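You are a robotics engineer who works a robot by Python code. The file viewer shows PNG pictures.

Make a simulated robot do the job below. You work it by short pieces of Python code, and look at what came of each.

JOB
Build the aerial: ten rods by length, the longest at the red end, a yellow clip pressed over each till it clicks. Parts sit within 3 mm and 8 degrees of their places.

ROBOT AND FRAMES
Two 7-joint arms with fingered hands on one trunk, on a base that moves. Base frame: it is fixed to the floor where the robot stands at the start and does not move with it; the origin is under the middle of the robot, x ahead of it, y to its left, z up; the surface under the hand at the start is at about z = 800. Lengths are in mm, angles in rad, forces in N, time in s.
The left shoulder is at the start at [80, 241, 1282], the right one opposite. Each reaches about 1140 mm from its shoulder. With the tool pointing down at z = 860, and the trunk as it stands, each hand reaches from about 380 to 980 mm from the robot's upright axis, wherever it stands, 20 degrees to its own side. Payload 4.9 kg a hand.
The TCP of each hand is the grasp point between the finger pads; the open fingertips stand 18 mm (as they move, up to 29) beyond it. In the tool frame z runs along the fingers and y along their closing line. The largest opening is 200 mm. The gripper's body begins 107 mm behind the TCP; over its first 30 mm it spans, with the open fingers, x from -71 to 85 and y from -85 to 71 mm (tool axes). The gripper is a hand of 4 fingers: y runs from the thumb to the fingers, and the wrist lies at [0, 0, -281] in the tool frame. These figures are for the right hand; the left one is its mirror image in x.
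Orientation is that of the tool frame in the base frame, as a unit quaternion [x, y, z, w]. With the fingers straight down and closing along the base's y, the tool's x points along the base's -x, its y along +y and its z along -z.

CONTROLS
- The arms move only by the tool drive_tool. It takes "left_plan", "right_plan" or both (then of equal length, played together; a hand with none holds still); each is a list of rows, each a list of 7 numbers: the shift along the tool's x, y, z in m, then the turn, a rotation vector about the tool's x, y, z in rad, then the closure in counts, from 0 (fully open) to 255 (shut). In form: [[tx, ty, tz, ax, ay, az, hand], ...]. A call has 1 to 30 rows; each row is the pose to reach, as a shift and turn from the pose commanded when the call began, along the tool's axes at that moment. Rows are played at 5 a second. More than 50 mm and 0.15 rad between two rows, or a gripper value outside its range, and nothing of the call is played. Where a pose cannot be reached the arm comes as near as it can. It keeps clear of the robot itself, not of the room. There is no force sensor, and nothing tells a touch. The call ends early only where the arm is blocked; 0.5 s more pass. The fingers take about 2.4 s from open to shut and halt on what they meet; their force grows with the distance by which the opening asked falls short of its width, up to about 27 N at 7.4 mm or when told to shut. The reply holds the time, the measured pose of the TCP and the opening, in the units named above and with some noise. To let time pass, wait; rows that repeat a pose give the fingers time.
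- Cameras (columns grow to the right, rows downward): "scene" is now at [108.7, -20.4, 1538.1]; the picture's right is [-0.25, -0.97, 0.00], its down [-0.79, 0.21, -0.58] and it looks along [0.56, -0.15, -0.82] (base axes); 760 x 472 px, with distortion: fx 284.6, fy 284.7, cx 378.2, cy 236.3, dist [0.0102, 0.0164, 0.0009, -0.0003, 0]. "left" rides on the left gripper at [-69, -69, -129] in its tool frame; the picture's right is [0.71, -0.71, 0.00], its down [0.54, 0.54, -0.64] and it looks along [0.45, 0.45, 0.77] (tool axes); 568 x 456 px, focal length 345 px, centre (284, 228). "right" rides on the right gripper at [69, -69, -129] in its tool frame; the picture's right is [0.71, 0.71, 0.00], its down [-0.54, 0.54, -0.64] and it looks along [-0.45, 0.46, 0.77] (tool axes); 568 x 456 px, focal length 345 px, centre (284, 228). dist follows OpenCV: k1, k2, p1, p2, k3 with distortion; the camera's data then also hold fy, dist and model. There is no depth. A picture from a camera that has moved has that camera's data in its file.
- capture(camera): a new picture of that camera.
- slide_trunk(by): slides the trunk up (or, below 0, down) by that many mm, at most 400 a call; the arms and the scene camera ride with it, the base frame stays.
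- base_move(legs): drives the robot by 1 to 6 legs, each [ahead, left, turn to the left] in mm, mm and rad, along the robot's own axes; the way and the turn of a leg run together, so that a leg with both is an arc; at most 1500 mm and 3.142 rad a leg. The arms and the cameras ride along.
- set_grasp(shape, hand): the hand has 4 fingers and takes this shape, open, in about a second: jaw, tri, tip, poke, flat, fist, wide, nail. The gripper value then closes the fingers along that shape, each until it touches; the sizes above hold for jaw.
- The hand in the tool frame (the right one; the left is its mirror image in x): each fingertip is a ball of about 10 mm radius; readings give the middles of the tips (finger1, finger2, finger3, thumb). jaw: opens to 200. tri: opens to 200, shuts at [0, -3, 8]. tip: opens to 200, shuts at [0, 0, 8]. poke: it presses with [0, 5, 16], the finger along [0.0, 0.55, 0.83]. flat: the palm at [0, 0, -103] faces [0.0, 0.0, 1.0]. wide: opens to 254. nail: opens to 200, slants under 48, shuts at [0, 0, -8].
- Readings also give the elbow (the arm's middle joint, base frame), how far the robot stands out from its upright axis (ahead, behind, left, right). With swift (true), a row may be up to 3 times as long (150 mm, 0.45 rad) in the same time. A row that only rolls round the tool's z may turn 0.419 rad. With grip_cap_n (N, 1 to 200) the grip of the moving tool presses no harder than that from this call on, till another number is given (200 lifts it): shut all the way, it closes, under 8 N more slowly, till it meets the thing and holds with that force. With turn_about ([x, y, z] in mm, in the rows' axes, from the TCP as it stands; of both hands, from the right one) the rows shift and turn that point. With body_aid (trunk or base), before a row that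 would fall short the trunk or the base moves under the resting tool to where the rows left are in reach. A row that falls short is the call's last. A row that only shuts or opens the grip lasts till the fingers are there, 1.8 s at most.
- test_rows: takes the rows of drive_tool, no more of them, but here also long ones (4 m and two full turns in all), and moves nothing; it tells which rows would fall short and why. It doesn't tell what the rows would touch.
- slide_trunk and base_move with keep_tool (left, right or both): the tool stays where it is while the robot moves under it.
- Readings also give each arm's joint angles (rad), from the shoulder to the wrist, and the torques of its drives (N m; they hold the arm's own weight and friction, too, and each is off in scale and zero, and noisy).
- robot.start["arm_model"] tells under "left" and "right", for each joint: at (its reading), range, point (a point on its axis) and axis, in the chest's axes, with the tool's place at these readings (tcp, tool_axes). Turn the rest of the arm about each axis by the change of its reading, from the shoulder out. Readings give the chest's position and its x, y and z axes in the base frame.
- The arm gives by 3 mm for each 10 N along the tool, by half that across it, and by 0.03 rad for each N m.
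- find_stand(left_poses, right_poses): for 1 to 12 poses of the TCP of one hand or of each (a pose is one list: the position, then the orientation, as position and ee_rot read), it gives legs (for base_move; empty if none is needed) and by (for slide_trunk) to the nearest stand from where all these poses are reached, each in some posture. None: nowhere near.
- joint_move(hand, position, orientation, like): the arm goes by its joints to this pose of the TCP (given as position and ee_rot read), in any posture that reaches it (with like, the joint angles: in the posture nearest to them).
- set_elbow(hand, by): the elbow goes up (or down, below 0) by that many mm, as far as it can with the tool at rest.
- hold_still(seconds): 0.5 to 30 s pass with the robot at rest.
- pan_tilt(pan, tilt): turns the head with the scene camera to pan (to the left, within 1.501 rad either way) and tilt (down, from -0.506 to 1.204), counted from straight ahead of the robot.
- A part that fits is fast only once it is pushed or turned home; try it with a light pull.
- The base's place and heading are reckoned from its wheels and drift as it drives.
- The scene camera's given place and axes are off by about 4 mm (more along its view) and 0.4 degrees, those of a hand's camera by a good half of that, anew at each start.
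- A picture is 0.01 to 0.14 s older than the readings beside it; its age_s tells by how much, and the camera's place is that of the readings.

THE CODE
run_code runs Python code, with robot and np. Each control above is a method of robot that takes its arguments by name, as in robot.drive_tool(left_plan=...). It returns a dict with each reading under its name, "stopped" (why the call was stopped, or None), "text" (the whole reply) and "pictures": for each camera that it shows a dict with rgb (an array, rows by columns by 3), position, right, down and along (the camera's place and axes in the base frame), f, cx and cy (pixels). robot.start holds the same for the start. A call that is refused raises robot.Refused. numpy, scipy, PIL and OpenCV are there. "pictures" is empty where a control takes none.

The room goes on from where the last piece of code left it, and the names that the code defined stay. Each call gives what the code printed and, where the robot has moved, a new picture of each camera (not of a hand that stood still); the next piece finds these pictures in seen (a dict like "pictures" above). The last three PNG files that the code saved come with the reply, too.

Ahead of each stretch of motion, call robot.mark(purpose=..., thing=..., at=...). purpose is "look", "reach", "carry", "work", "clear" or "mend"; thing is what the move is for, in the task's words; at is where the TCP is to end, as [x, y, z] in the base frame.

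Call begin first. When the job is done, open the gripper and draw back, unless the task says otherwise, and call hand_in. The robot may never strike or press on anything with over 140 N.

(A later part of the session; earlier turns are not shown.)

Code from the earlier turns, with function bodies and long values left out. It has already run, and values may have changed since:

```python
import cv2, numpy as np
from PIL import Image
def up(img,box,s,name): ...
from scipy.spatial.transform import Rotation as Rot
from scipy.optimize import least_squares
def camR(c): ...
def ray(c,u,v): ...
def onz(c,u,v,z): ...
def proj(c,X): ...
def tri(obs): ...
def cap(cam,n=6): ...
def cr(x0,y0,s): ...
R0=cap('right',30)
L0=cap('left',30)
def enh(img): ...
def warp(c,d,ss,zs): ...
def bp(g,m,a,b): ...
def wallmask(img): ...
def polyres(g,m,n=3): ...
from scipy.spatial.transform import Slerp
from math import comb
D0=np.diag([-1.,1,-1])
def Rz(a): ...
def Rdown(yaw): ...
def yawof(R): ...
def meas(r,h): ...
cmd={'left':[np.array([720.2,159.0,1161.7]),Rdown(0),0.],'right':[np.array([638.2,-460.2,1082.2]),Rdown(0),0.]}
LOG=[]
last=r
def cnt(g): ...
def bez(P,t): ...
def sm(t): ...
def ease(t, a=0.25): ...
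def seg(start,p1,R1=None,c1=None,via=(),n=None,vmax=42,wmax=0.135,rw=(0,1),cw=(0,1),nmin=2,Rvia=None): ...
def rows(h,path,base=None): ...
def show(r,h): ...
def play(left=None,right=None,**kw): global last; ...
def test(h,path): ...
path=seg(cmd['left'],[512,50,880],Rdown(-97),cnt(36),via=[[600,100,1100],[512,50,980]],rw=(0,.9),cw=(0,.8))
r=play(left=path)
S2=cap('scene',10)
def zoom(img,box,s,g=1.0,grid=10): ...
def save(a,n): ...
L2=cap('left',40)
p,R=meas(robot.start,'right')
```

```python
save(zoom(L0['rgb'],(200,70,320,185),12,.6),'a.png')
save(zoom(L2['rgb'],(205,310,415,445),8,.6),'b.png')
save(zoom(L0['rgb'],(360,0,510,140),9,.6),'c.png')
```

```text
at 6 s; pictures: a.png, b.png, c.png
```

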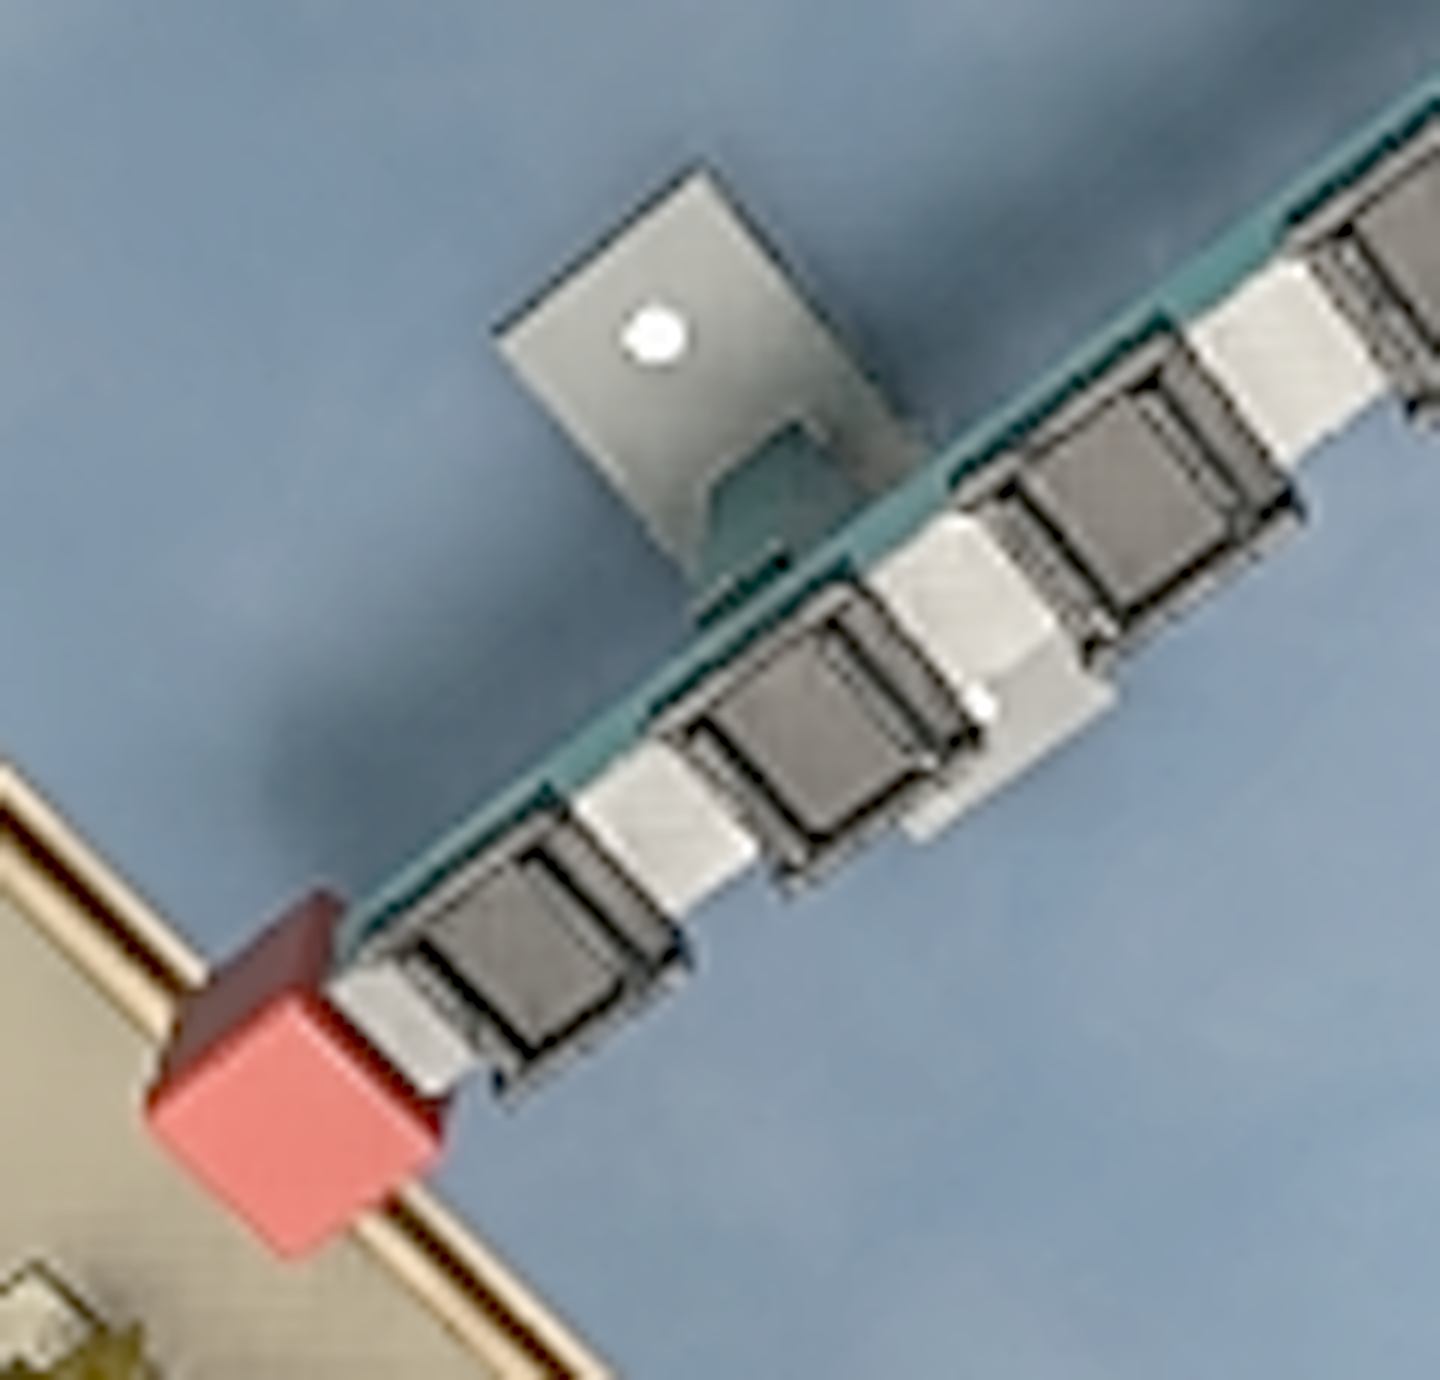

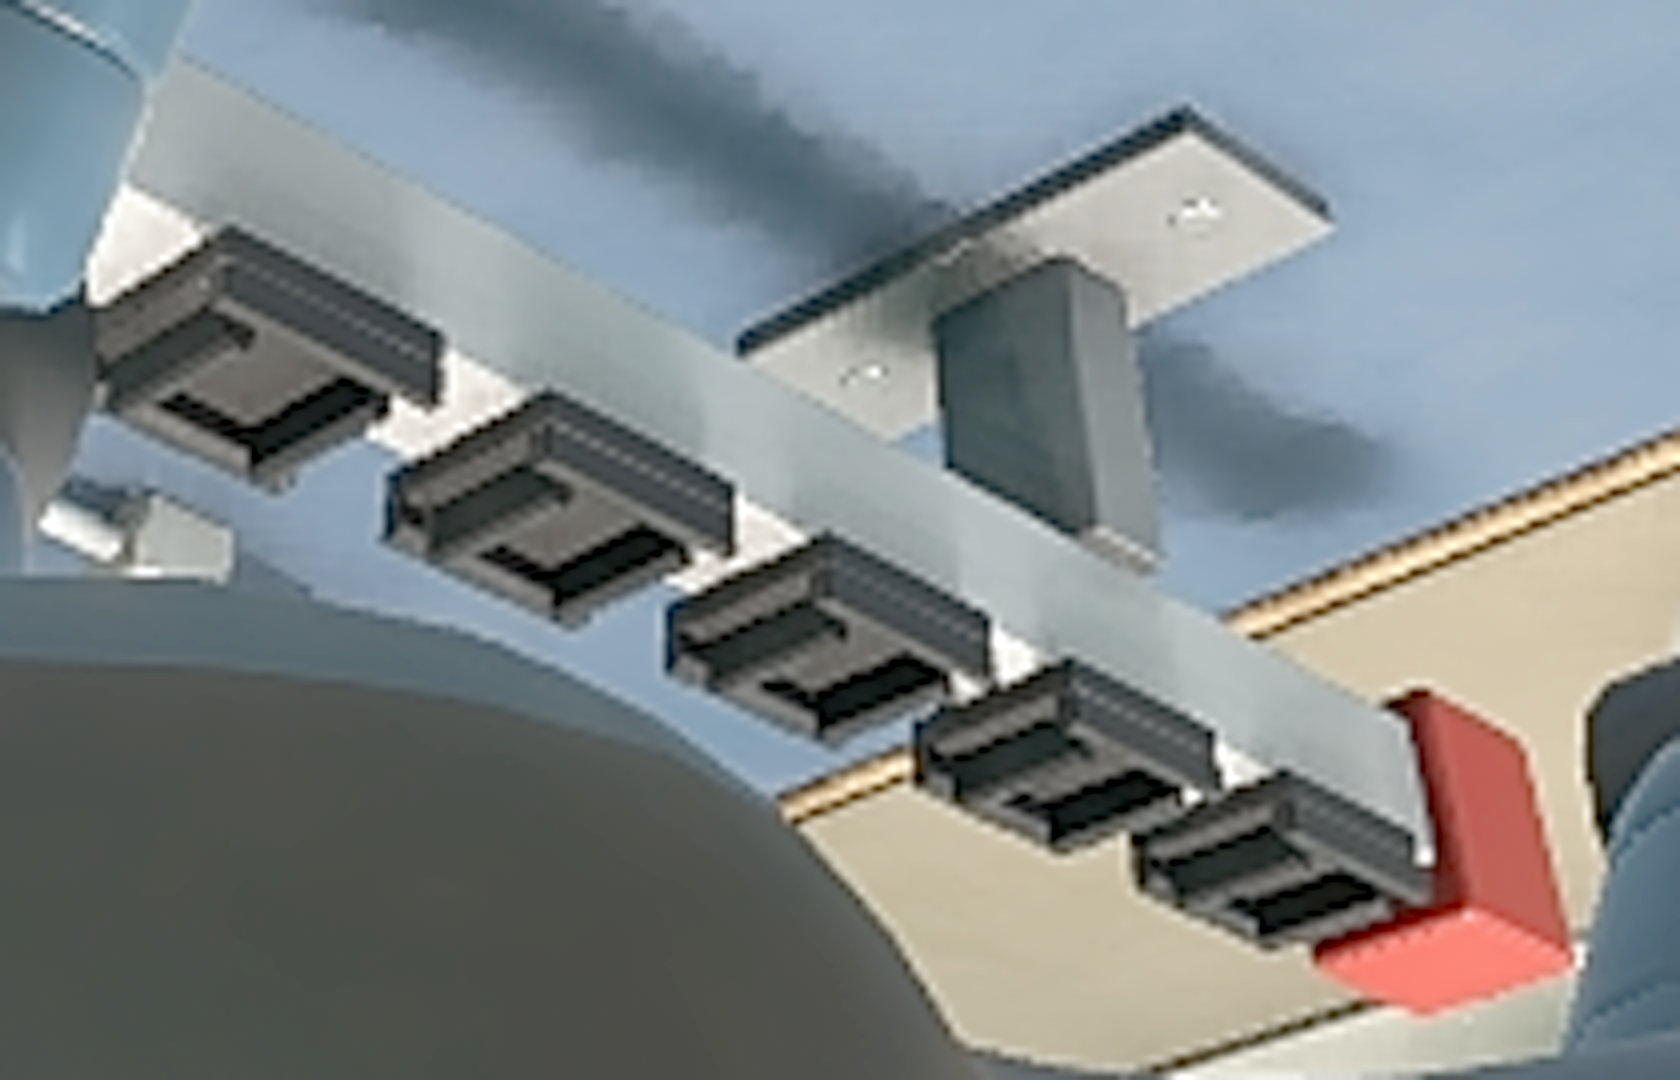

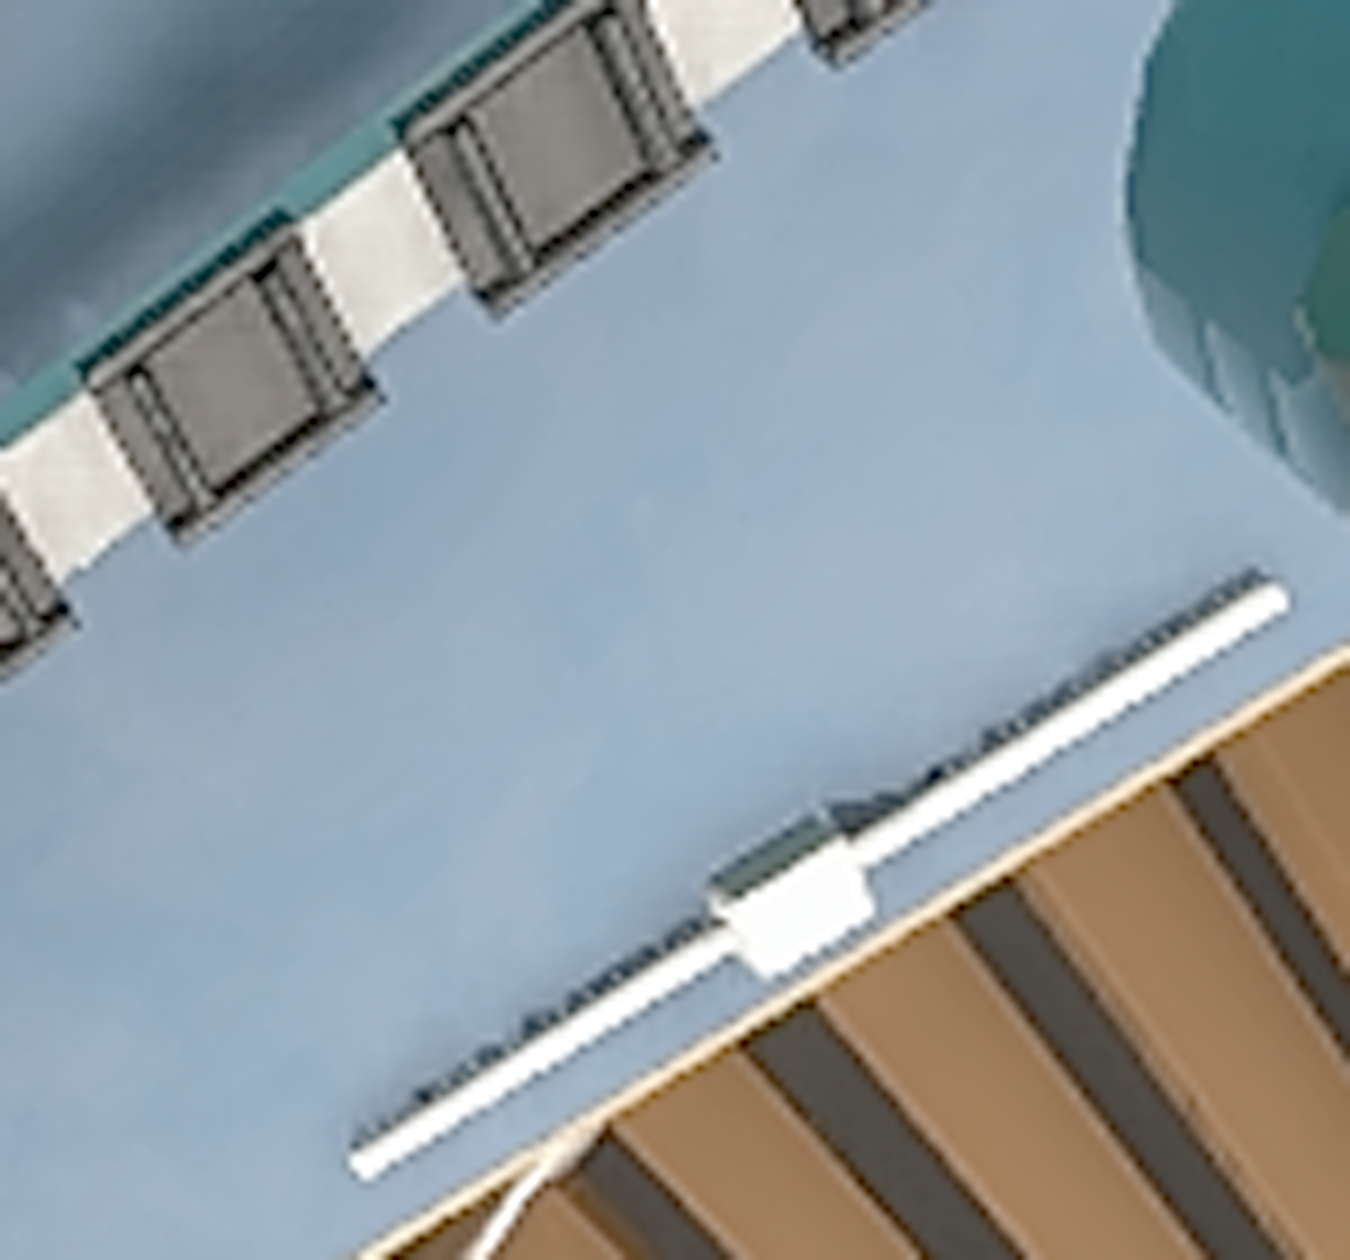

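```python
a0=cr(200,70,12);c0=cr(360,0,9);b2=cr(205,310,8);a2=cr(50,245,12);f3=cr(0,0,3);h2=cr(255,105,14);k2=cr(75,315,12)
pairs={'boltF':(a0(656,334),b2(866,374)),'boltN':(a0(978,702),b2(1197,210)),'footN1':(a0(918,845),b2(1337,227)),'footN2':(a0(1120,692),b2(1188,133)),'footF2':(a0(703,175),b2(742,358)),
'rFI':(a0(296,985),b2(1310,963)),'rNI':(a0(445,1140),b2(1468,908)),'rNO':(a0(295,1268),b2(1577,962)),'rFO':(a0(143,1112),b2(1425,1018)),
'J+':(c0(356,1168),f3(1075,615)),'J-':(c0(1285,596),f3(580,143)),
'hFP':(c0(718,908),h2(497,755)),'hFM':(c0(842,842),h2(212,490)),'hNM':(c0(878,908),h2(440,285)),'hNP':(c0(765,980),h2(712,555)),
's7NR':(c0(497,320),a2(1408,828)),'s7NA':(c0(722,152),a2(950,600)),'s7FR':(c0(405,145),a2(1180,1020))}
def mk(r,h,T,base):
    p,R=meas(r,h);c=dict(base);c['position']=p+R@T[0];c['right'],c['down'],c['along']=(R@T[1]).T;return c
def orth(M):
    U,S,Vt=np.linalg.svd(M);return U@Vt
Tn={'left':(np.array([-69,-69,-129.]),orth(np.array([[.7071,.542,.454],[-.7071,.542,.454],[0,-.642,.7665]]))),
    'right':(np.array([69,-69,-129.]),orth(np.array([[.7071,-.542,-.454],[.7071,.542,.454],[0,-.642,.7665]])))}
A0=mk(robot.start,'left',Tn['left'],L0);A2=mk(last,'left',Tn['left'],L2)
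Rb=Rz(-7)
for k,(a,b) in pairs.items():
    X,e=tri([(L0,*a),(L2,*b)]);X2,e2=tri([(A0,*a),(A2,*b)])
    print(k,X,np.round(e,2),'|',X2,np.round(e2,2),'| tbl',Rb.T@X)
print(proj(L2,[meas(last,'left')[0]+meas(last,'left')[1]@np.array(t) for t in last['left_fingertips']])*3+1)
print(proj(A2,[meas(last,'left')[0]+meas(last,'left')[1]@np.array(t) for t in last['left_fingertips']])*3+1)
```

```text
boltF [701.02 241.04 807.36] [0.53 0.63] | [697.91 239.28 805.47] [0.05 0.06] | tbl [666.42 324.68 807.36]
boltN [642.64 247.   807.61] [0.94 1.32] | [639.71 245.05 806.11] [0.31 0.44] | tbl [607.75 323.48 807.61]
footN1 [634.64 265.77 806.97] [0.71 1.04] | [631.76 263.78 805.47] [0.06 0.09] | tbl [597.52 341.13 806.97]
footN2 [631.17 233.78 807.39] [0.91 1.31] | [628.26 231.81 806.01] [0.29 0.42] | tbl [597.97 308.96 807.39]
footF2 [708.94 224.37 807.05] [0.83 0.95] | [705.79 222.65 805.15] [0.29 0.33] | tbl [676.31 309.09 807.05]
rFI [692.69 304.38 871.84] [1.28 1.75] | [689.83 302.66 869.55] [0.5  0.69] | tbl [650.43 386.53 871.84]
rNI [668.24 307.66 871.56] [1.1  1.63] | [665.44 305.86 869.4 ] [0.3  0.45] | tbl [625.77 386.81 871.56]
rNO [670.39 332.3  872.24] [0.62 0.94] | [667.62 330.51 870.04] [0.19 0.29] | tbl [624.9  411.52 872.24]
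rFO [695.06 329.05 872.59] [1.36 1.9 ] | [692.25 327.36 870.24] [0.55 0.78] | tbl [649.78 411.31 872.59]
J+ [518.95 124.59 809.72] [0.8  1.55] | [516.68 122.6  809.74] [0.27 0.53] | tbl [499.89 186.9  809.72]
J- [499.73 -19.37 810.59] [0.95 2.03] | [497.83 -20.08 811.77] [1.02 2.22] | tbl [498.36  41.67 810.59]
hFP [518.26  61.37 813.48] [0.58 1.11] | [516.02  59.79 813.94] [0.25 0.48] | tbl [506.91 124.07 813.48]
hFM [515.07  43.06 815.02] [0.43 0.83] | [512.89  41.64 815.64] [0.18 0.34] | tbl [505.99 105.51 815.02]
hNM [501.71  44.51 815.13] [0.92 1.85] | [499.69  43.06 815.91] [0.63 1.28] | tbl [492.55 105.32 815.13]
hNP [503.94  61.95 815.34] [0.61 1.22] | [501.87  60.34 815.96] [0.25 0.5 ] | tbl [492.63 122.91 815.34]
s7NR [635.06  48.36 872.15] [0.58 0.8 ] | [631.89  47.01 870.83] [0.53 0.75] | tbl [624.43 125.39 872.15]
s7NA [631.77  20.51 871.95] [0.64 0.91] | [628.64  19.35 870.75] [0.8  1.14] | tbl [624.57  97.35 871.95]
s7FR [658.96  46.04 873.11] [0.23 0.29] | [655.73  44.75 871.58] [0.26 0.33] | tbl [648.44 126.01 873.11]
[[-379.23 -276.04]
 [ 742.43  682.46]
 [1330.12 1033.96]
 [ 981.36  483.67]]
[[-396.05 -265.75]
 [ 742.78  696.87]
 [1334.63 1049.15]
 [ 984.36  498.06]]
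at 6 s; pictures: none, as the robot has not moved
```

```python
def toolcam(h,T=None):
    T=T or Tn[h];return dict(position=T[0],right=T[1][:,0],down=T[1][:,1],along=T[1][:,2],f=344.7,cx=284.,cy=228.)
tc=toolcam('left')
for n,a,b in (('dist',(612,797),(1050,468)),('mid',(488,1050),(1335,452))):
    s=least_squares(lambda x:np.r_[proj(tc,x)[0]-f3(*a),proj(tc,x*[1,-1,1])[0]-f3(*b)],[-10,30,-20.]);print(n,s.x,s.fun)
im=zoom(L2['rgb'],(190,110,400,300),7,.7).copy()
for t in (last['left_fingertips'][1],last['left_fingertips'][3]):
    t=np.array(t);u=(proj(tc,t)[0]-[190,110]+.5)*7-.5;d=np.linalg.norm(t-tc['position'])
    cv2.circle(im,tuple(int(x) for x in u),int(10/d*344.7*7),(255,0,0),1)
save(im,'a.png')
# scene view of the open right hand and the pinch hand
save(zoom(S2['rgb'],(240,160,390,295),10,.8),'b.png')
```

```text
dist [ -9.9   43.01 -14.62] [ 2.35  2.9  -1.8  -2.22]
mid [ -8.36  68.78 -45.68] [-0.46 -0.65  0.27  0.39]
at 6 s; pictures: a.png, b.png
```

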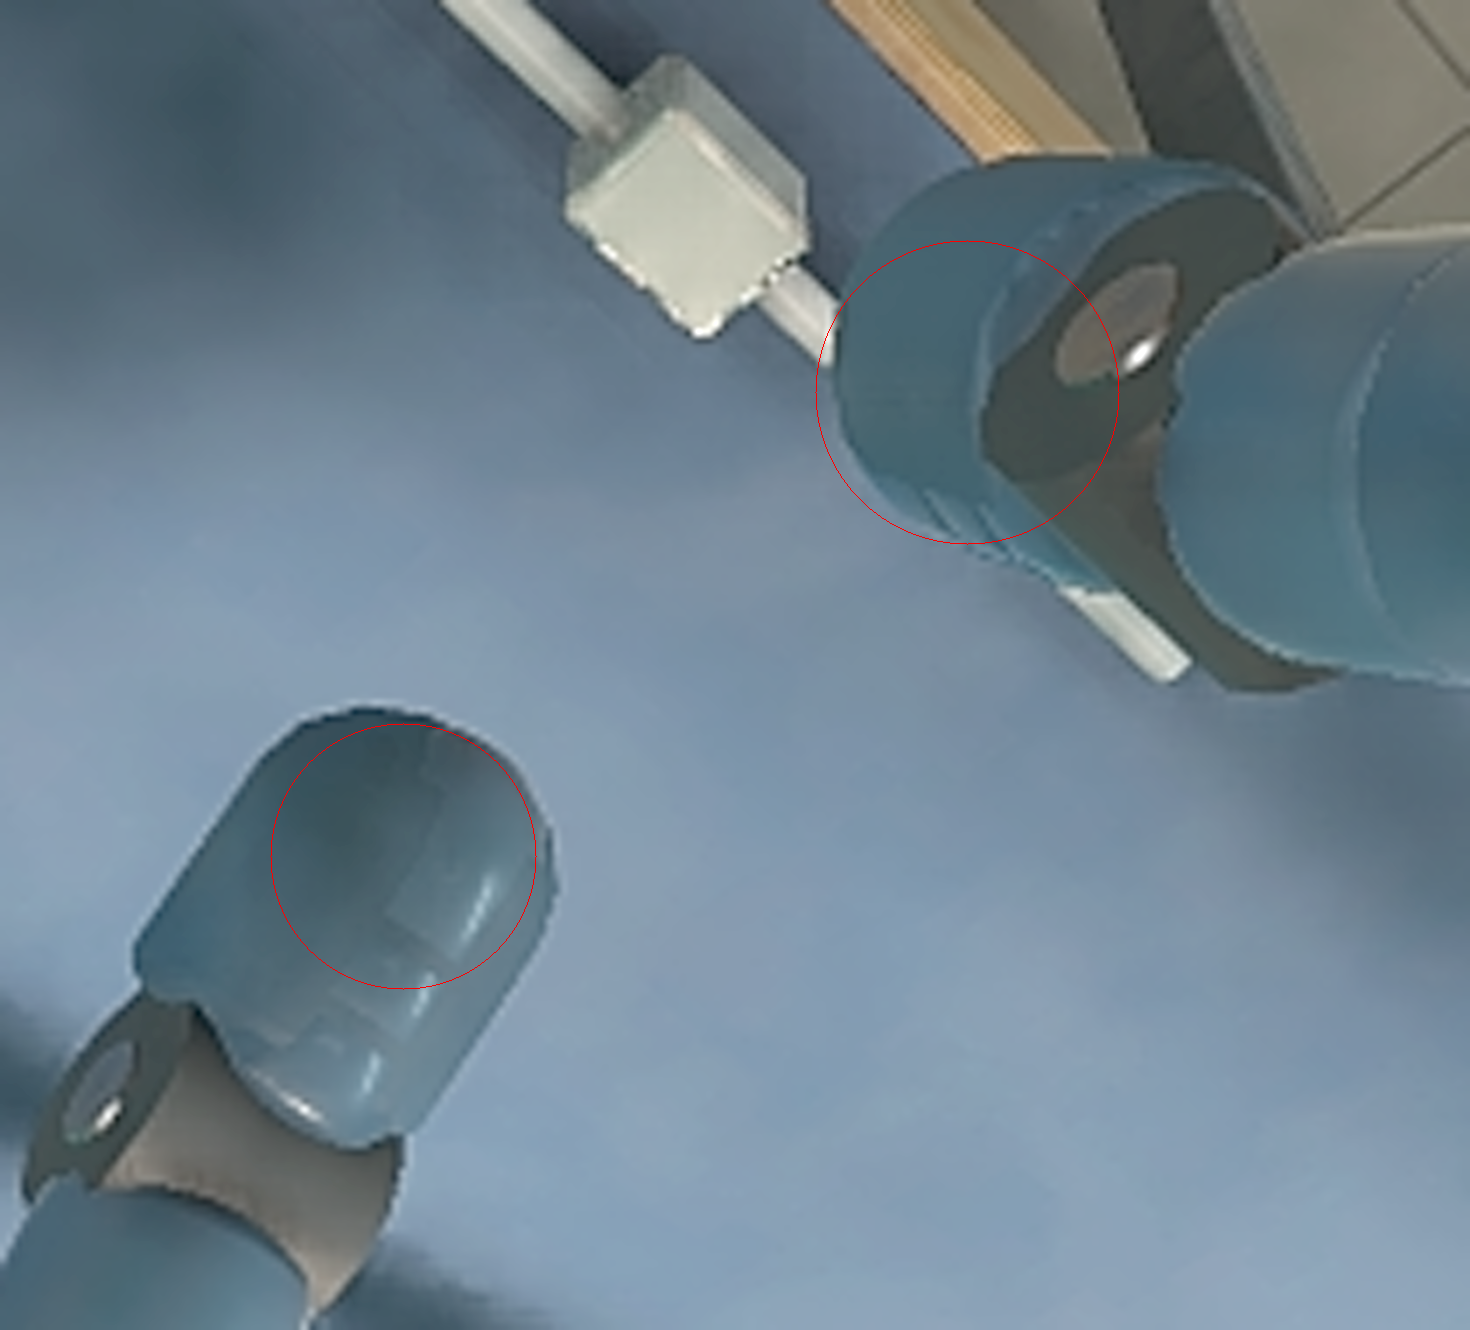

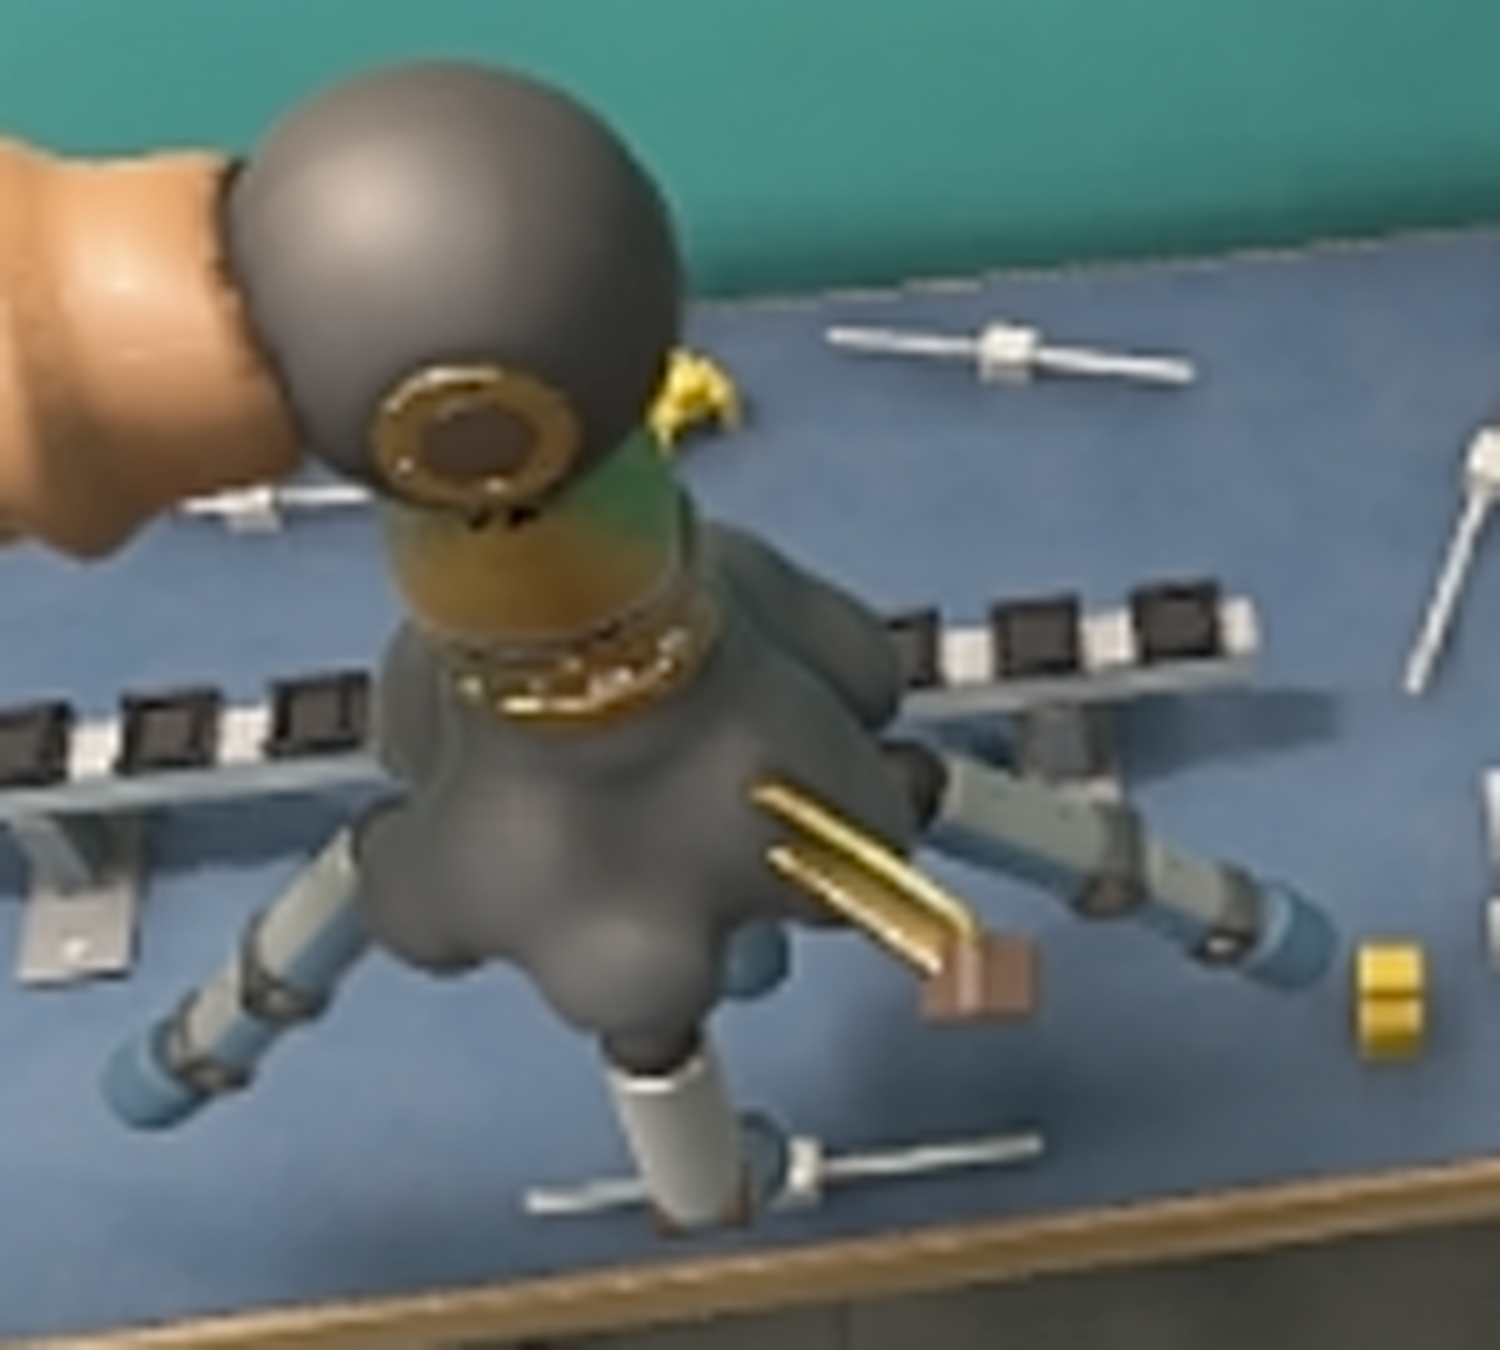

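```python
from scipy.ndimage import map_coordinates
def rv(v): return Rot.from_rotvec(v).as_matrix()
EDG=[(a,(sb,sc_)) for a in range(3) for sb in (0,1) for sc_ in (0,1)]
def boxsamp(lo,hi,ns,skip=None):
    lo=np.array(lo,float);hi=np.array(hi,float);X=[];T=[];N1=[];N2=[];I=np.eye(3)
    for a,(sb,s2) in EDG:
        b,c=[(1,2),(0,2),(0,1)][a]
        if ns[a]==0 or (skip and skip(a,sb,s2)):continue
        n=ns[a];f=(np.arange(n)+1.)/(n+1)
        x=np.empty((n,3));x[:,a]=lo[a]+f*(hi[a]-lo[a]);x[:,b]=hi[b] if sb else lo[b];x[:,c]=hi[c] if s2 else lo[c]
        X.append(x);T.append(np.tile(I[a],(n,1)));N1.append(np.tile(I[b]*(2*sb-1),(n,1)));N2.append(np.tile(I[c]*(2*s2-1),(n,1)))
    return [np.vstack(z) for z in (X,T,N1,N2)]
def cat(L): return [np.vstack([l[i] for l in L]) for i in range(4)]
G=dict(pitch=41.7,sx=12.,sy=14.,tb=3.,hr=3.5,wr=2.5,cy0=7.6,cy1=9.6,cx=8.,hc=5.,bw=8.,bh=16.,redy=23.,reds=12.2,redz=-11.,
       hx=9.,hy=7.,hh=12.5,rr=2.5,rz=6.2,
       kx=8.,ky=15.,kt=3.,kh=16.,nx=7.,ny=6.,nh=28.,lt=2.5)
def boom_local(g):
    B=[];S=[]
    one=[]
    one.append(boxsamp([-g['sx'],-g['sy'],-g['tb']],[g['sx'],g['sy'],0],(7,9,0),lambda a,sb,s2:(a==1 and s2==1)))
    one.append(boxsamp([-g['sx'],-g['sy'],0],[-g['sx']+g['wr'],g['sy'],g['hr']],(0,9,1),lambda a,sb,s2:(a==1 and not(sb==0 and s2==1))or(a==2 and sb==1)))
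    one.append(boxsamp([g['sx']-g['wr'],-g['sy'],0],[g['sx'],g['sy'],g['hr']],(0,9,1),lambda a,sb,s2:(a==1 and not(sb==1 and s2==1))or(a==2 and sb==0)))
    one=cat(one)
    b1=np.array([[[-g['sx'],-g['sy'],-g['tb']],[g['sx'],g['sy'],0]],[[-g['sx'],-g['sy'],0],[-g['sx']+g['wr'],g['sy'],g['hr']]],[[g['sx']-g['wr'],-g['sy'],0],[g['sx'],g['sy'],g['hr']]],
        [[-g['cx'],g['cy0'],0],[g['cx'],g['cy1'],g['hc']]],[[-g['cx'],-g['cy1'],0],[g['cx'],-g['cy0'],g['hc']]]])
    for k in range(10):
        o=np.array([0,-k*g['pitch'],0]);S.append([one[0]+o,*one[1:]]);B+=list(b1+o)
    bm=np.array([[-g['bw'],-9*g['pitch']-22,-g['tb']-g['bh']],[g['bw'],g['redy'],-g['tb']]]);B.append(bm);S.append(boxsamp(*bm,(0,110,0)))
    s=g['reds'];rd=np.array([[-s,g['redy'],g['redz']-s],[s,g['redy']+2*s,g['redz']+s]]);B.append(rd);S.append(boxsamp(*rd,(6,6,6)))
    return cat(S),np.array(B)
def rod_local(g,L,C):
    # origin: middle of hub bottom, x along the rod ; C camera position in this frame
    hb=np.array([[-g['hx'],-g['hy'],0],[g['hx'],g['hy'],g['hh']]]);S=[boxsamp(*hb,(7,6,4))]
    xs=np.r_[-np.linspace(13,L/2-2,12),np.linspace(13,L/2-2,12)]
    v=C-[0,0,g['rz']];v[0]=0;d=np.linalg.norm(v);v/=d;w=np.cross([1.,0,0],v);ex=np.array([1.,0,0])
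    for s in (1,-1):
        X=np.outer(xs,ex)+[0,0,g['rz']]+s*g['rr']*w;n=len(xs);S.append([X,np.tile(ex,(n,1)),np.tile(v,(n,1)),np.tile(v,(n,1))])
        sg=-1 if s*(C[0]-s*L/2)>0 else 1
        X=np.tile(np.array([s*L/2,0,g['rz']])+sg*g['rr']*v*.9,(4,1));S.append([X,np.tile(w,(4,1)),np.tile(v,(4,1)),np.tile(v,(4,1))])
    q=g['rr']*.8
    return cat(S),np.array([hb,[[-L/2+.5,-q,g['rz']-q],[L/2-.5,q,g['rz']+q]]])
def clip_local(g):
    # origin: middle at foot level, y along the span, x along the depth
    kx,ky,kh,kt,lt=g['kx'],g['ky'],g['kh'],g['kt'],g['lt']
    B=np.array([[[-kx,-ky,kh-kt],[kx,ky,kh]],[[-kx,ky-lt,0],[kx,ky,kh-kt]],[[-kx,-ky,0],[kx,-ky+lt,kh-kt]],[[-g['nx'],-g['ny'],kh],[g['nx'],g['ny'],g['nh']]]])
    S=[boxsamp(*B[0],(7,12,0),lambda a,sb,s2:a==0 and s2==0),boxsamp(*B[1],(7,0,6),lambda a,sb,s2:a==0 and s2==1),boxsamp(*B[2],(7,0,6),lambda a,sb,s2:a==0 and s2==1),boxsamp(*B[3],(6,5,5),lambda a,sb,s2:a<2 and s2==0)]
    return cat(S),B
def geom(o,g,Cw):
    p,R=o['p'],o['R']
    if o['kind']=='boom':S,B=boom_local(g)
    elif o['kind']=='rod':S,B=rod_local(g,o['L'],R.T@(Cw-p))
    else:S,B=clip_local(g)
    return [S[0]@R.T+p,S[1]@R.T,S[2]@R.T,S[3]@R.T],B
def hitbox(X,C,o,B):
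    Xl=(X-o['p'])@o['R'];Cl=(C-o['p'])@o['R'];d=Cl-Xl;d=np.where(np.abs(d)<1e-9,1e-9,d)
    t0=(B[None,:,0]+.06-Xl[:,None])/d[:,None];t1=(B[None,:,1]-.06-Xl[:,None])/d[:,None]
    tn_=np.minimum(t0,t1).max(2);tf=np.maximum(t0,t1).min(2)
    return ((tf>tn_)&(tf>0)&(tn_<1)).any(1)
# hand model: knuckle, mid joint, distal joint, tip for every finger
def finger(tip):
    tip=np.array(tip,float);r=np.hypot(*tip[:2]);e=tip[:2]/r;K=np.array([52.,-108]);T=np.array([r,tip[2]])
    l1,l2,l3=64.5,39.,27.
    a=np.radians(np.interp(r,[10,27,110,146],[38,35,5,-25]));Dj=T+l3*np.array([np.sin(a),-np.cos(a)])
    d=np.linalg.norm(Dj-K);u=(Dj-K)/d;x=min((l1*l1-l2*l2+d*d)/(2*d),l1);M=K+u*x+np.sqrt(l1*l1-x*x)*np.array([u[1],-u[0]])
    return np.array([[e[0]*q[0],e[1]*q[0],q[1]] for q in (K,M,Dj,T)])
def handspheres(tips):
    S=[]
    for t in tips:
        J=finger(t)
        for i in range(3):
            for f in np.linspace(0,1,[14,9,7][i]):S.append([*(J[i]+(J[i+1]-J[i])*f),13. if i<2 else 13-1.5*f])
    return np.array(S)
def handocc(v,X,grow=1.0):
    if 'tips' not in v:return np.zeros(len(X),bool)
    Sp=handspheres(v['tips']);C=v['position'];P=(Sp[:,:3]-Tn[v['hand']][0])@Tn[v['hand']][1]@camR(v).T+C
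    d=X-C;Ln=np.linalg.norm(d,axis=1);d/=Ln[:,None];t=np.clip(d@(P-C).T,0,Ln[:,None]-3)
    dist2=((P-C)**2).sum(1)[None]-2*t*(d@(P-C).T)+t*t
    u=proj(v,X);uu=u[:,0] if v['hand']=='left' else 568-u[:,0]
    palm=u[:,1]>np.interp(uu,[0,20,100,190,290,330,568],[380,375,365,374,410,432,420])
    return (dist2<(Sp[:,3]+grow)**2).any(1)|palm
def visible(v,objs,name,g,occ=True):
    C=v['position'];(X,T,N1,N2),B=geom(objs[name],g,C);d=C-X;d/=np.linalg.norm(d,axis=1)[:,None]
    f1=(N1*d).sum(1);f2=(N2*d).sum(1);ok=(np.maximum(f1,f2)>.08)
    u=proj(v,X);H,W=v['rgb'].shape[:2]
    ok&=(u[:,0]>5)&(u[:,0]<W-6)&(u[:,1]>5)&(u[:,1]<H-6)&((X-C)@v['along']>30)
    for n,o in objs.items():
        i=np.nonzero(ok)[0]
        if len(i)==0:break
        ok[i]&=~hitbox(X[i]+d[i]*.2,C,o,B if n==name else geom(o,g,C)[1])
    i=np.nonzero(ok)[0]
    if len(i) and occ:ok[i]&=~handocc(v,X[i])
    return ok,X,T,(f1*f2<0)
def search(v,X,T,rng,kind=None):
    if 'F' not in v:v['F']=(v['rgb'].astype(np.float32)/255)**.75*255
    u=proj(v,X);t=proj(v,X+T*.5)-u;t/=np.linalg.norm(t,axis=1)[:,None];n=np.stack([-t[:,1],t[:,0]],1)
    s=np.arange(-rng-1,rng+1.01,.25);pr=0
    for k in (-1,0,1):
        q=u[:,None]+s[None,:,None]*n[:,None]+k*t[:,None]
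        pr=pr+np.stack([map_coordinates(v['F'][...,c],[q[...,1],q[...,0]],order=1,mode='nearest') for c in range(3)],-1)/3
    gr=np.linalg.norm(pr[:,6:]-pr[:,:-6],axis=2);s2=s[3:-3]
    pk=np.zeros_like(gr);pk[:,1:-1]=gr[:,1:-1]*((gr[:,1:-1]>=gr[:,2:])&(gr[:,1:-1]>=gr[:,:-2]))
    j=np.clip((pk*np.exp(-.5*(s2/(rng*.7))**2)).argmax(1),1,len(s2)-2);i=np.arange(len(X))
    a,b,c=gr[i,j-1],gr[i,j],gr[i,j+1];off=s2[j]+.25*np.clip(.5*(a-c)/np.minimum(a-2*b+c,-1e-6),-1,1)
    return u+off[:,None]*n,n,pk[i,j]
def fit(build,x0,use,prior=None,rngs=(5,3,2,1.5,1.5),thr=14,verbose=True):
    # build(x)->(views,objs per view,g); use: list of (view index, object name)
    x=np.array(x0,float)
    for rng in rngs:
        V,O,g=build(x);M=[]
        for vi,n in use:
            ok,X,T,sil=visible(V[vi],O[vi],n,g);i=np.nonzero(ok)[0]
            if len(i)<3:continue
            q,nn,st=search(V[vi],X[i],T[i],rng);k=st>thr
            M.append((vi,n,i[k],q[k],nn[k],np.sqrt(np.clip(st[k]/60,0,1))*np.where(sil[i[k]],1,.7)))
        def res(x,parts=False):
            V,O,g=build(x);out=[];cache={}
            for vi,n,i,q,nn,w in M:
                o=O[vi][n]
                if o['kind']=='rod' or id(o) not in cache:cache[id(o)]=geom(o,g,V[vi]['position'])[0][0]
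                out.append(((proj(V[vi],cache[id(o)][i])-q)*nn).sum(1)*w)
            if parts:return out
            e=np.concatenate(out);sc_=max(.35,rng/5);e=np.sign(e)*sc_*np.sqrt(np.log1p((e/sc_)**2))/.5
            return np.r_[e,prior(x)] if prior else e
        s=least_squares(res,x,x_scale='jac',max_nfev=12,diff_step=None);x=s.x
    if verbose:print('  fit:',[(m[0],m[1],len(e),round(float(np.median(np.abs(e))),2)) for m,e in zip(M,res(x,True))])
    try:fit.sd=np.sqrt(np.diag(np.linalg.inv(s.jac.T@s.jac)))
    except Exception:fit.sd=None
    return x
def overlay(v,objs,g,box,s,gam=.7,names=None):
    im=zoom(v['rgb'],box,s,gam).copy()
    for n in (names or objs):
        ok,X,T,sil=visible(v,objs,n,g)
        if not ok.any():continue
        for a,b in zip(proj(v,X[ok]-T[ok]*.5),proj(v,X[ok]+T[ok]*.5)):
            f=lambda u:tuple(int(round(z*16)) for z in (u-box[:2]+.5)*s-.5)
            cv2.line(im,f(a),f(b),(255,0,0) if objs[n]['kind']!='boom' else (0,255,0),1,cv2.LINE_AA,4)
    return im
VIEWS=[]
def mkview(c,r,h):
    v={k:c[k] for k in ('rgb','f','cx','cy')};v['hand']=h;v['tips']=r[h+'_fingertips'];v['tcp']=meas(r,h);v['given']=(np.array(c['position']),camR(c));v['t']=r['time_s']
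    v['F']=(v['rgb'].astype(np.float32)/255)**.75*255
    v['position']=v['tcp'][0]+v['tcp'][1]@Tn[h][0];v['right'],v['down'],v['along']=(v['tcp'][1]@Tn[h][1]).T
    return v
def setpose(v,p,R):
    w=dict(v);w['position']=p;w['right'],w['down'],w['along']=R.T;return w
vL0=mkview(L0,robot.start,'left');vL2=mkview(L2,last,'left');vR0=mkview(R0,robot.start,'right')
OB={'boom':dict(kind='boom',p=np.array([673.6,281,867.5]),R=Rz(-7)),'J':dict(kind='rod',p=np.array([507.5,51.2,803]),R=Rz(82.6),L=144.)}
save(overlay(vL2,OB,G,(30,20,420,450),3),'a.png');save(overlay(vL0,OB,G,(200,0,520,190),4),'b.png')
```

```text
at 6 s; pictures: a.png, b.png
```

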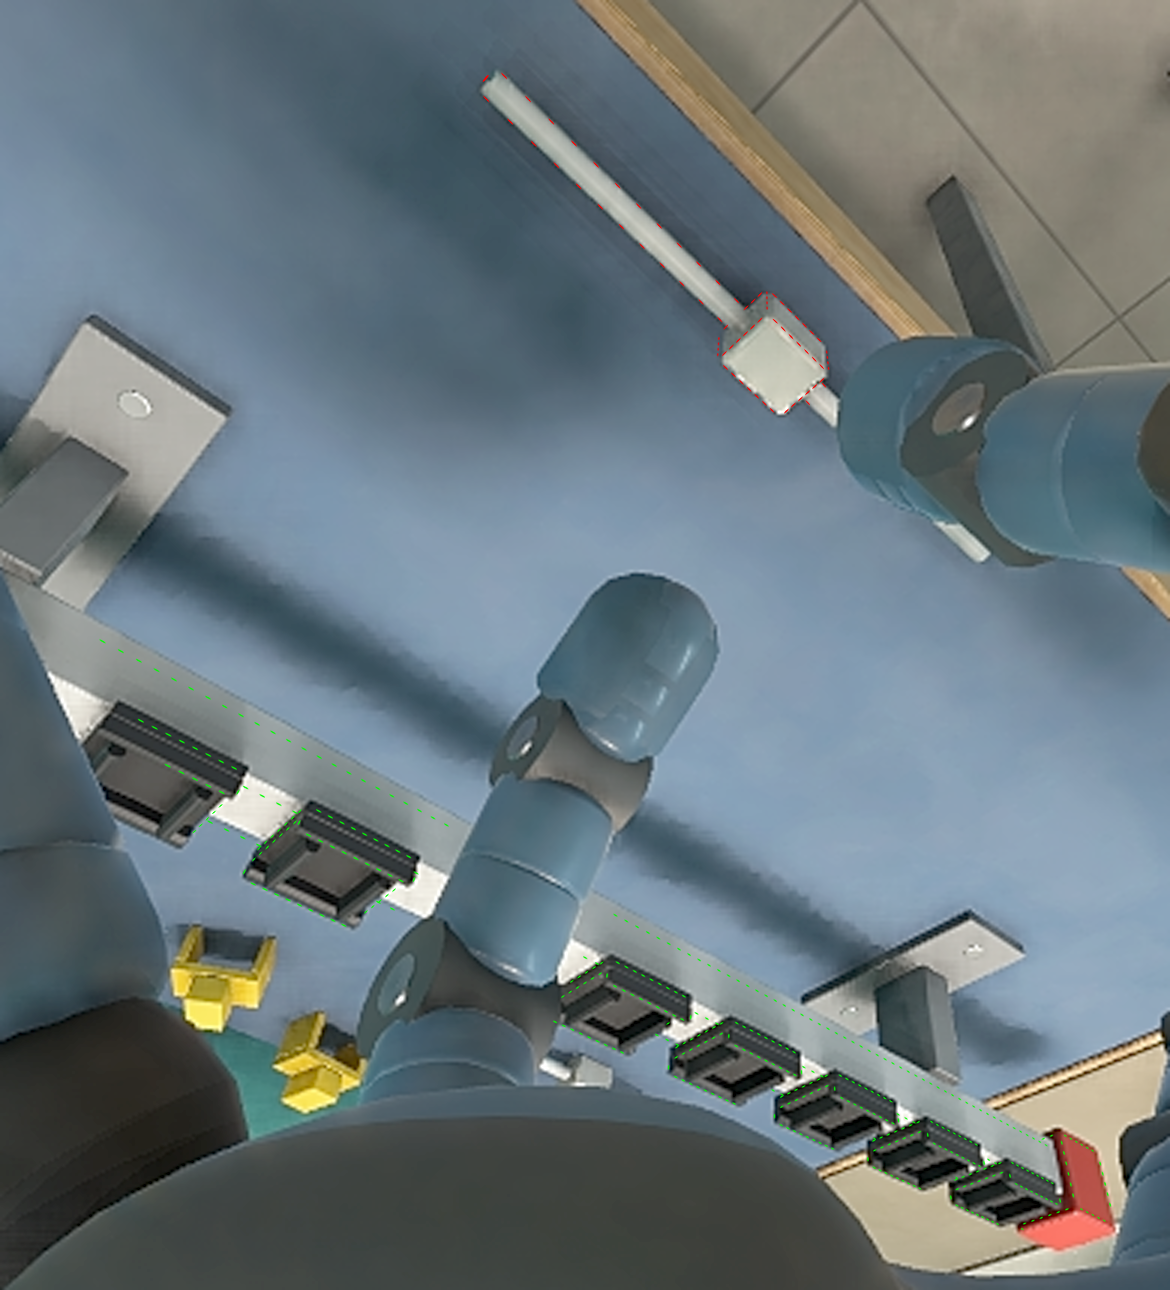

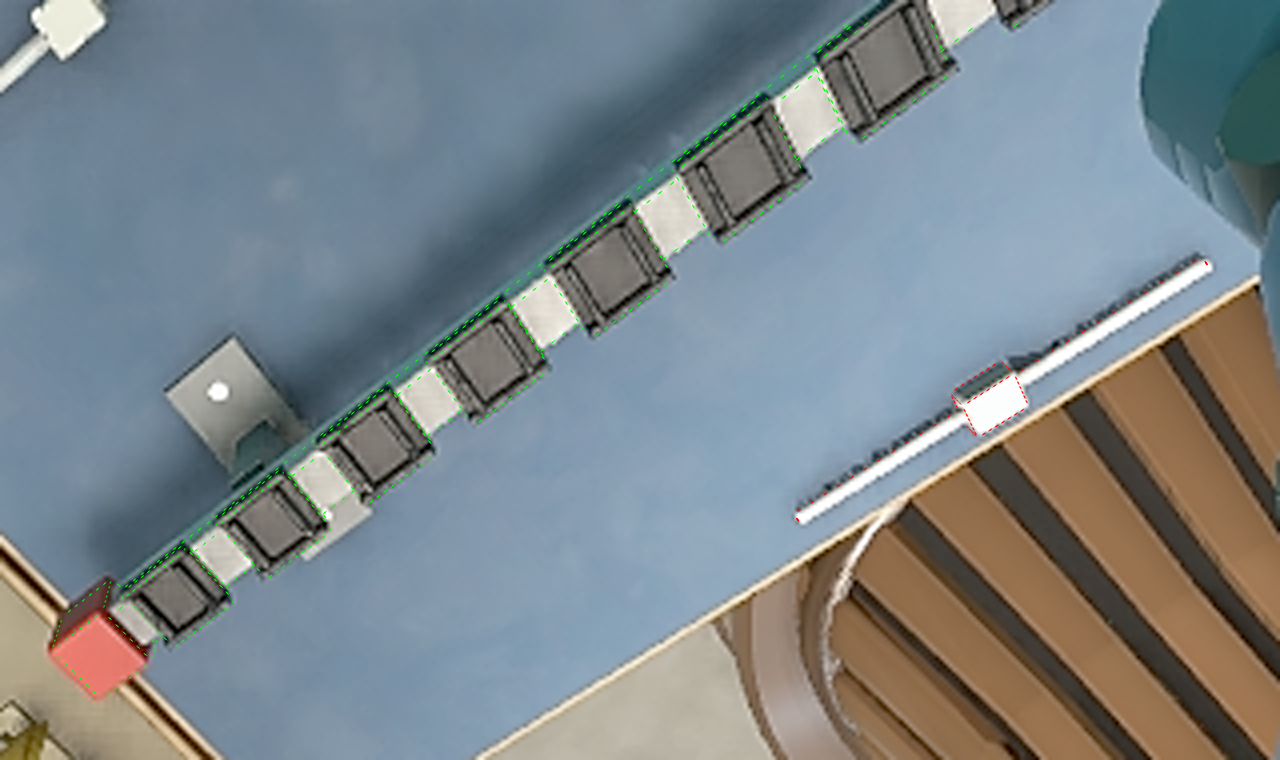

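```python
def rod_local(g,L,C):
    hb=np.array([[-g['hx'],-g['hy'],0],[g['hx'],g['hy'],g['hh']]]);S=[boxsamp(*hb,(7,6,4))]
    xs=np.r_[-np.linspace(13,L/2-2,12),np.linspace(13,L/2-2,12)]
    v=C-[0,0,g['rz']];v[0]=0;d=np.linalg.norm(v);v/=d;w=np.cross([1.,0,0],v);ex=np.array([1.,0,0])
    for s in (1,-1):
        X=np.outer(xs,ex)+[0,0,g['rz']]+s*g['rr']*w;n=len(xs);S.append([X,np.tile(ex,(n,1)),np.tile(v,(n,1)),-.001*np.tile(v,(n,1))])
        sg=-1 if s*(C[0]-s*L/2)>0 else 1
        X=np.tile(np.array([s*L/2,0,g['rz']])+sg*g['rr']*v*.9,(4,1));S.append([X,np.tile(w,(4,1)),np.tile(v,(4,1)),-.001*np.tile(v,(4,1))])
    q=g['rr']*.68
    return cat(S),np.array([hb,[[-L/2+.5,-q,g['rz']-q],[L/2-.5,q,g['rz']+q]]])
class Par:
    def __init__(s):s.i={};s.x=[];s.m=[];s.sd=[]
    def add(s,n,x,sd,m=None):
        x=np.atleast_1d(np.array(x,float));s.i[n]=slice(len(s.x),len(s.x)+len(x));s.x+=list(x);s.m+=list(x if m is None else np.broadcast_to(m,x.shape));s.sd+=list(np.broadcast_to(sd,x.shape))
    def get(s,x,n):
        v=x[s.i[n]];return v if len(v)>1 else v[0]
    def prior(s,x):return (x-np.array(s.m))/np.array(s.sd)
    def report(s,x,names=None):
        for n in names or s.i:print('  ',n,np.round(x[s.i[n]],2),'+-',None if fit.sd is None else np.round(fit.sd[s.i[n]],2))
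G.update(bw=10.,bh=20.,pitch=42.)
def ba1(src):
    P=Par();dims=['pitch','sx','sy','tb','hr','bw','bh','redy','reds','redz','hx','hy','hh','rr','rz']
    for d in dims:P.add(d,G[d],1.5)
    P.add('boom',[673.6,281,867.5,-7],10);P.add('J',[507.5,51.2,803,82.6,144],10);P.add('he',np.zeros(6),[2,2,2,4,4,4])
    for i in range(2):P.add('v%d'%i,np.zeros(6),[.4,.4,.4,1.5,1.5,1.5])
    def build(x):
        g=dict(G);g.update({d:P.get(x,d) for d in dims});b=P.get(x,'boom');j=P.get(x,'J');he=P.get(x,'he')
        O={'boom':dict(kind='boom',p=b[:3],R=Rz(b[3])),'J':dict(kind='rod',p=j[:3],R=Rz(j[3]),L=j[4])};V=[]
        for i,v in enumerate((vL0,vL2)):
            e=P.get(x,'v%d'%i);p,R=(v['position'],camR(v)) if src=='tcp' else v['given'];Rt=v['tcp'][1]
            V.append(setpose(v,p+Rt@he[:3]+e[:3],rv(e[3:]/1e3)@rv(Rt@he[3:]/1e3)@R))
        return V,[O,O],g
    x=fit(build,P.x,[(i,n) for i in (0,1) for n in ('boom','J')],P.prior,rngs=(7,4,3,2,1.5,1.5));P.report(x);print('chi',(P.prior(x)[-18:]**2).sum())
    return build(x)
import time;t0=time.time()
V,O,g=ba1('given');V,O,g=ba1('tcp');print(time.time()-t0)
save(overlay(V[1],O[1],g,(50,245,180,335),10),'a.png');save(overlay(V[1],O[1],g,(180,35,370,215),7),'b.png')
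```

```text
fit: [(0, 'boom', 468, 0.2), (0, 'J', 105, 0.18), (1, 'boom', 414, 0.13), (1, 'J', 77, 0.13)]
   pitch [42.18] +- [0.11]
   sx [10.33] +- [0.06]
   sy [14.24] +- [0.07]
   tb [0.31] +- [0.15]
   hr [7.1] +- [0.17]
   bw [8.04] +- [0.1]
   bh [17.04] +- [0.16]
   redy [20.1] +- [0.44]
   reds [12.65] +- [0.14]
   redz [-7.54] +- [0.29]
   hx [8.79] +- [0.11]
   hy [6.97] +- [0.1]
   hh [12.37] +- [0.51]
   rr [2.36] +- [0.05]
   rz [6.81] +- [0.44]
   boom [678.89 284.55 863.86  -7.4 ] +- [0.74 0.79 2.09 0.22]
   J [511.45  52.76 802.16  82.21 145.32] +- [0.86 0.82 2.23 0.24 0.57]
   he [ 0.68  2.68 -0.18  3.76 -3.69  2.16] +- [0.95 1.04 1.93 1.9  1.46 3.62]
   v0 [-0.07  0.04  0.09 -0.34 -0.81  1.21] +- [0.4  0.4  0.39 1.4  1.4  1.16]
   v1 [ 0.06 -0.05 -0.08  0.31  0.15 -1.51] +- [0.4  0.4  0.39 1.34 1.43 1.16]
chi 6.174913957122982
  fit: [(0, 'boom', 476, 0.16), (0, 'J', 105, 0.17), (1, 'boom', 409, 0.16), (1, 'J', 77, 0.11)]
   pitch [42.36] +- [0.11]
   sx [11.8] +- [0.08]
   sy [14.31] +- [0.07]
   tb [0.35] +- [0.16]
   hr [8.07] +- [0.2]
   bw [8.68] +- [0.1]
   bh [17.93] +- [0.18]
   redy [22.63] +- [0.37]
   reds [12.67] +- [0.12]
   redz [-6.36] +- [0.29]
   hx [8.83] +- [0.11]
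   hy [7.] +- [0.1]
   hh [12.52] +- [0.5]
   rr [2.37] +- [0.05]
   rz [6.89] +- [0.44]
   boom [678.47 282.62 860.85  -7.39] +- [0.75 0.78 2.1  0.22]
   J [509.12  50.01 798.99  82.25 145.85] +- [0.87 0.81 2.23 0.24 0.57]
   he [-2.19  1.34 -0.44  4.29 -2.02  2.15] +- [0.95 1.06 1.93 1.93 1.44 3.62]
   v0 [ 0.01  0.07 -0.06 -0.1  -1.39  0.65] +- [0.4  0.4  0.39 1.4  1.39 1.16]
   v1 [-0.02 -0.07  0.08  1.16  0.37 -0.95] +- [0.4  0.4  0.39 1.34 1.43 1.15]
chi 5.6422570183522645
11.159079551696777
at 6 s; pictures: a.png, b.png
```

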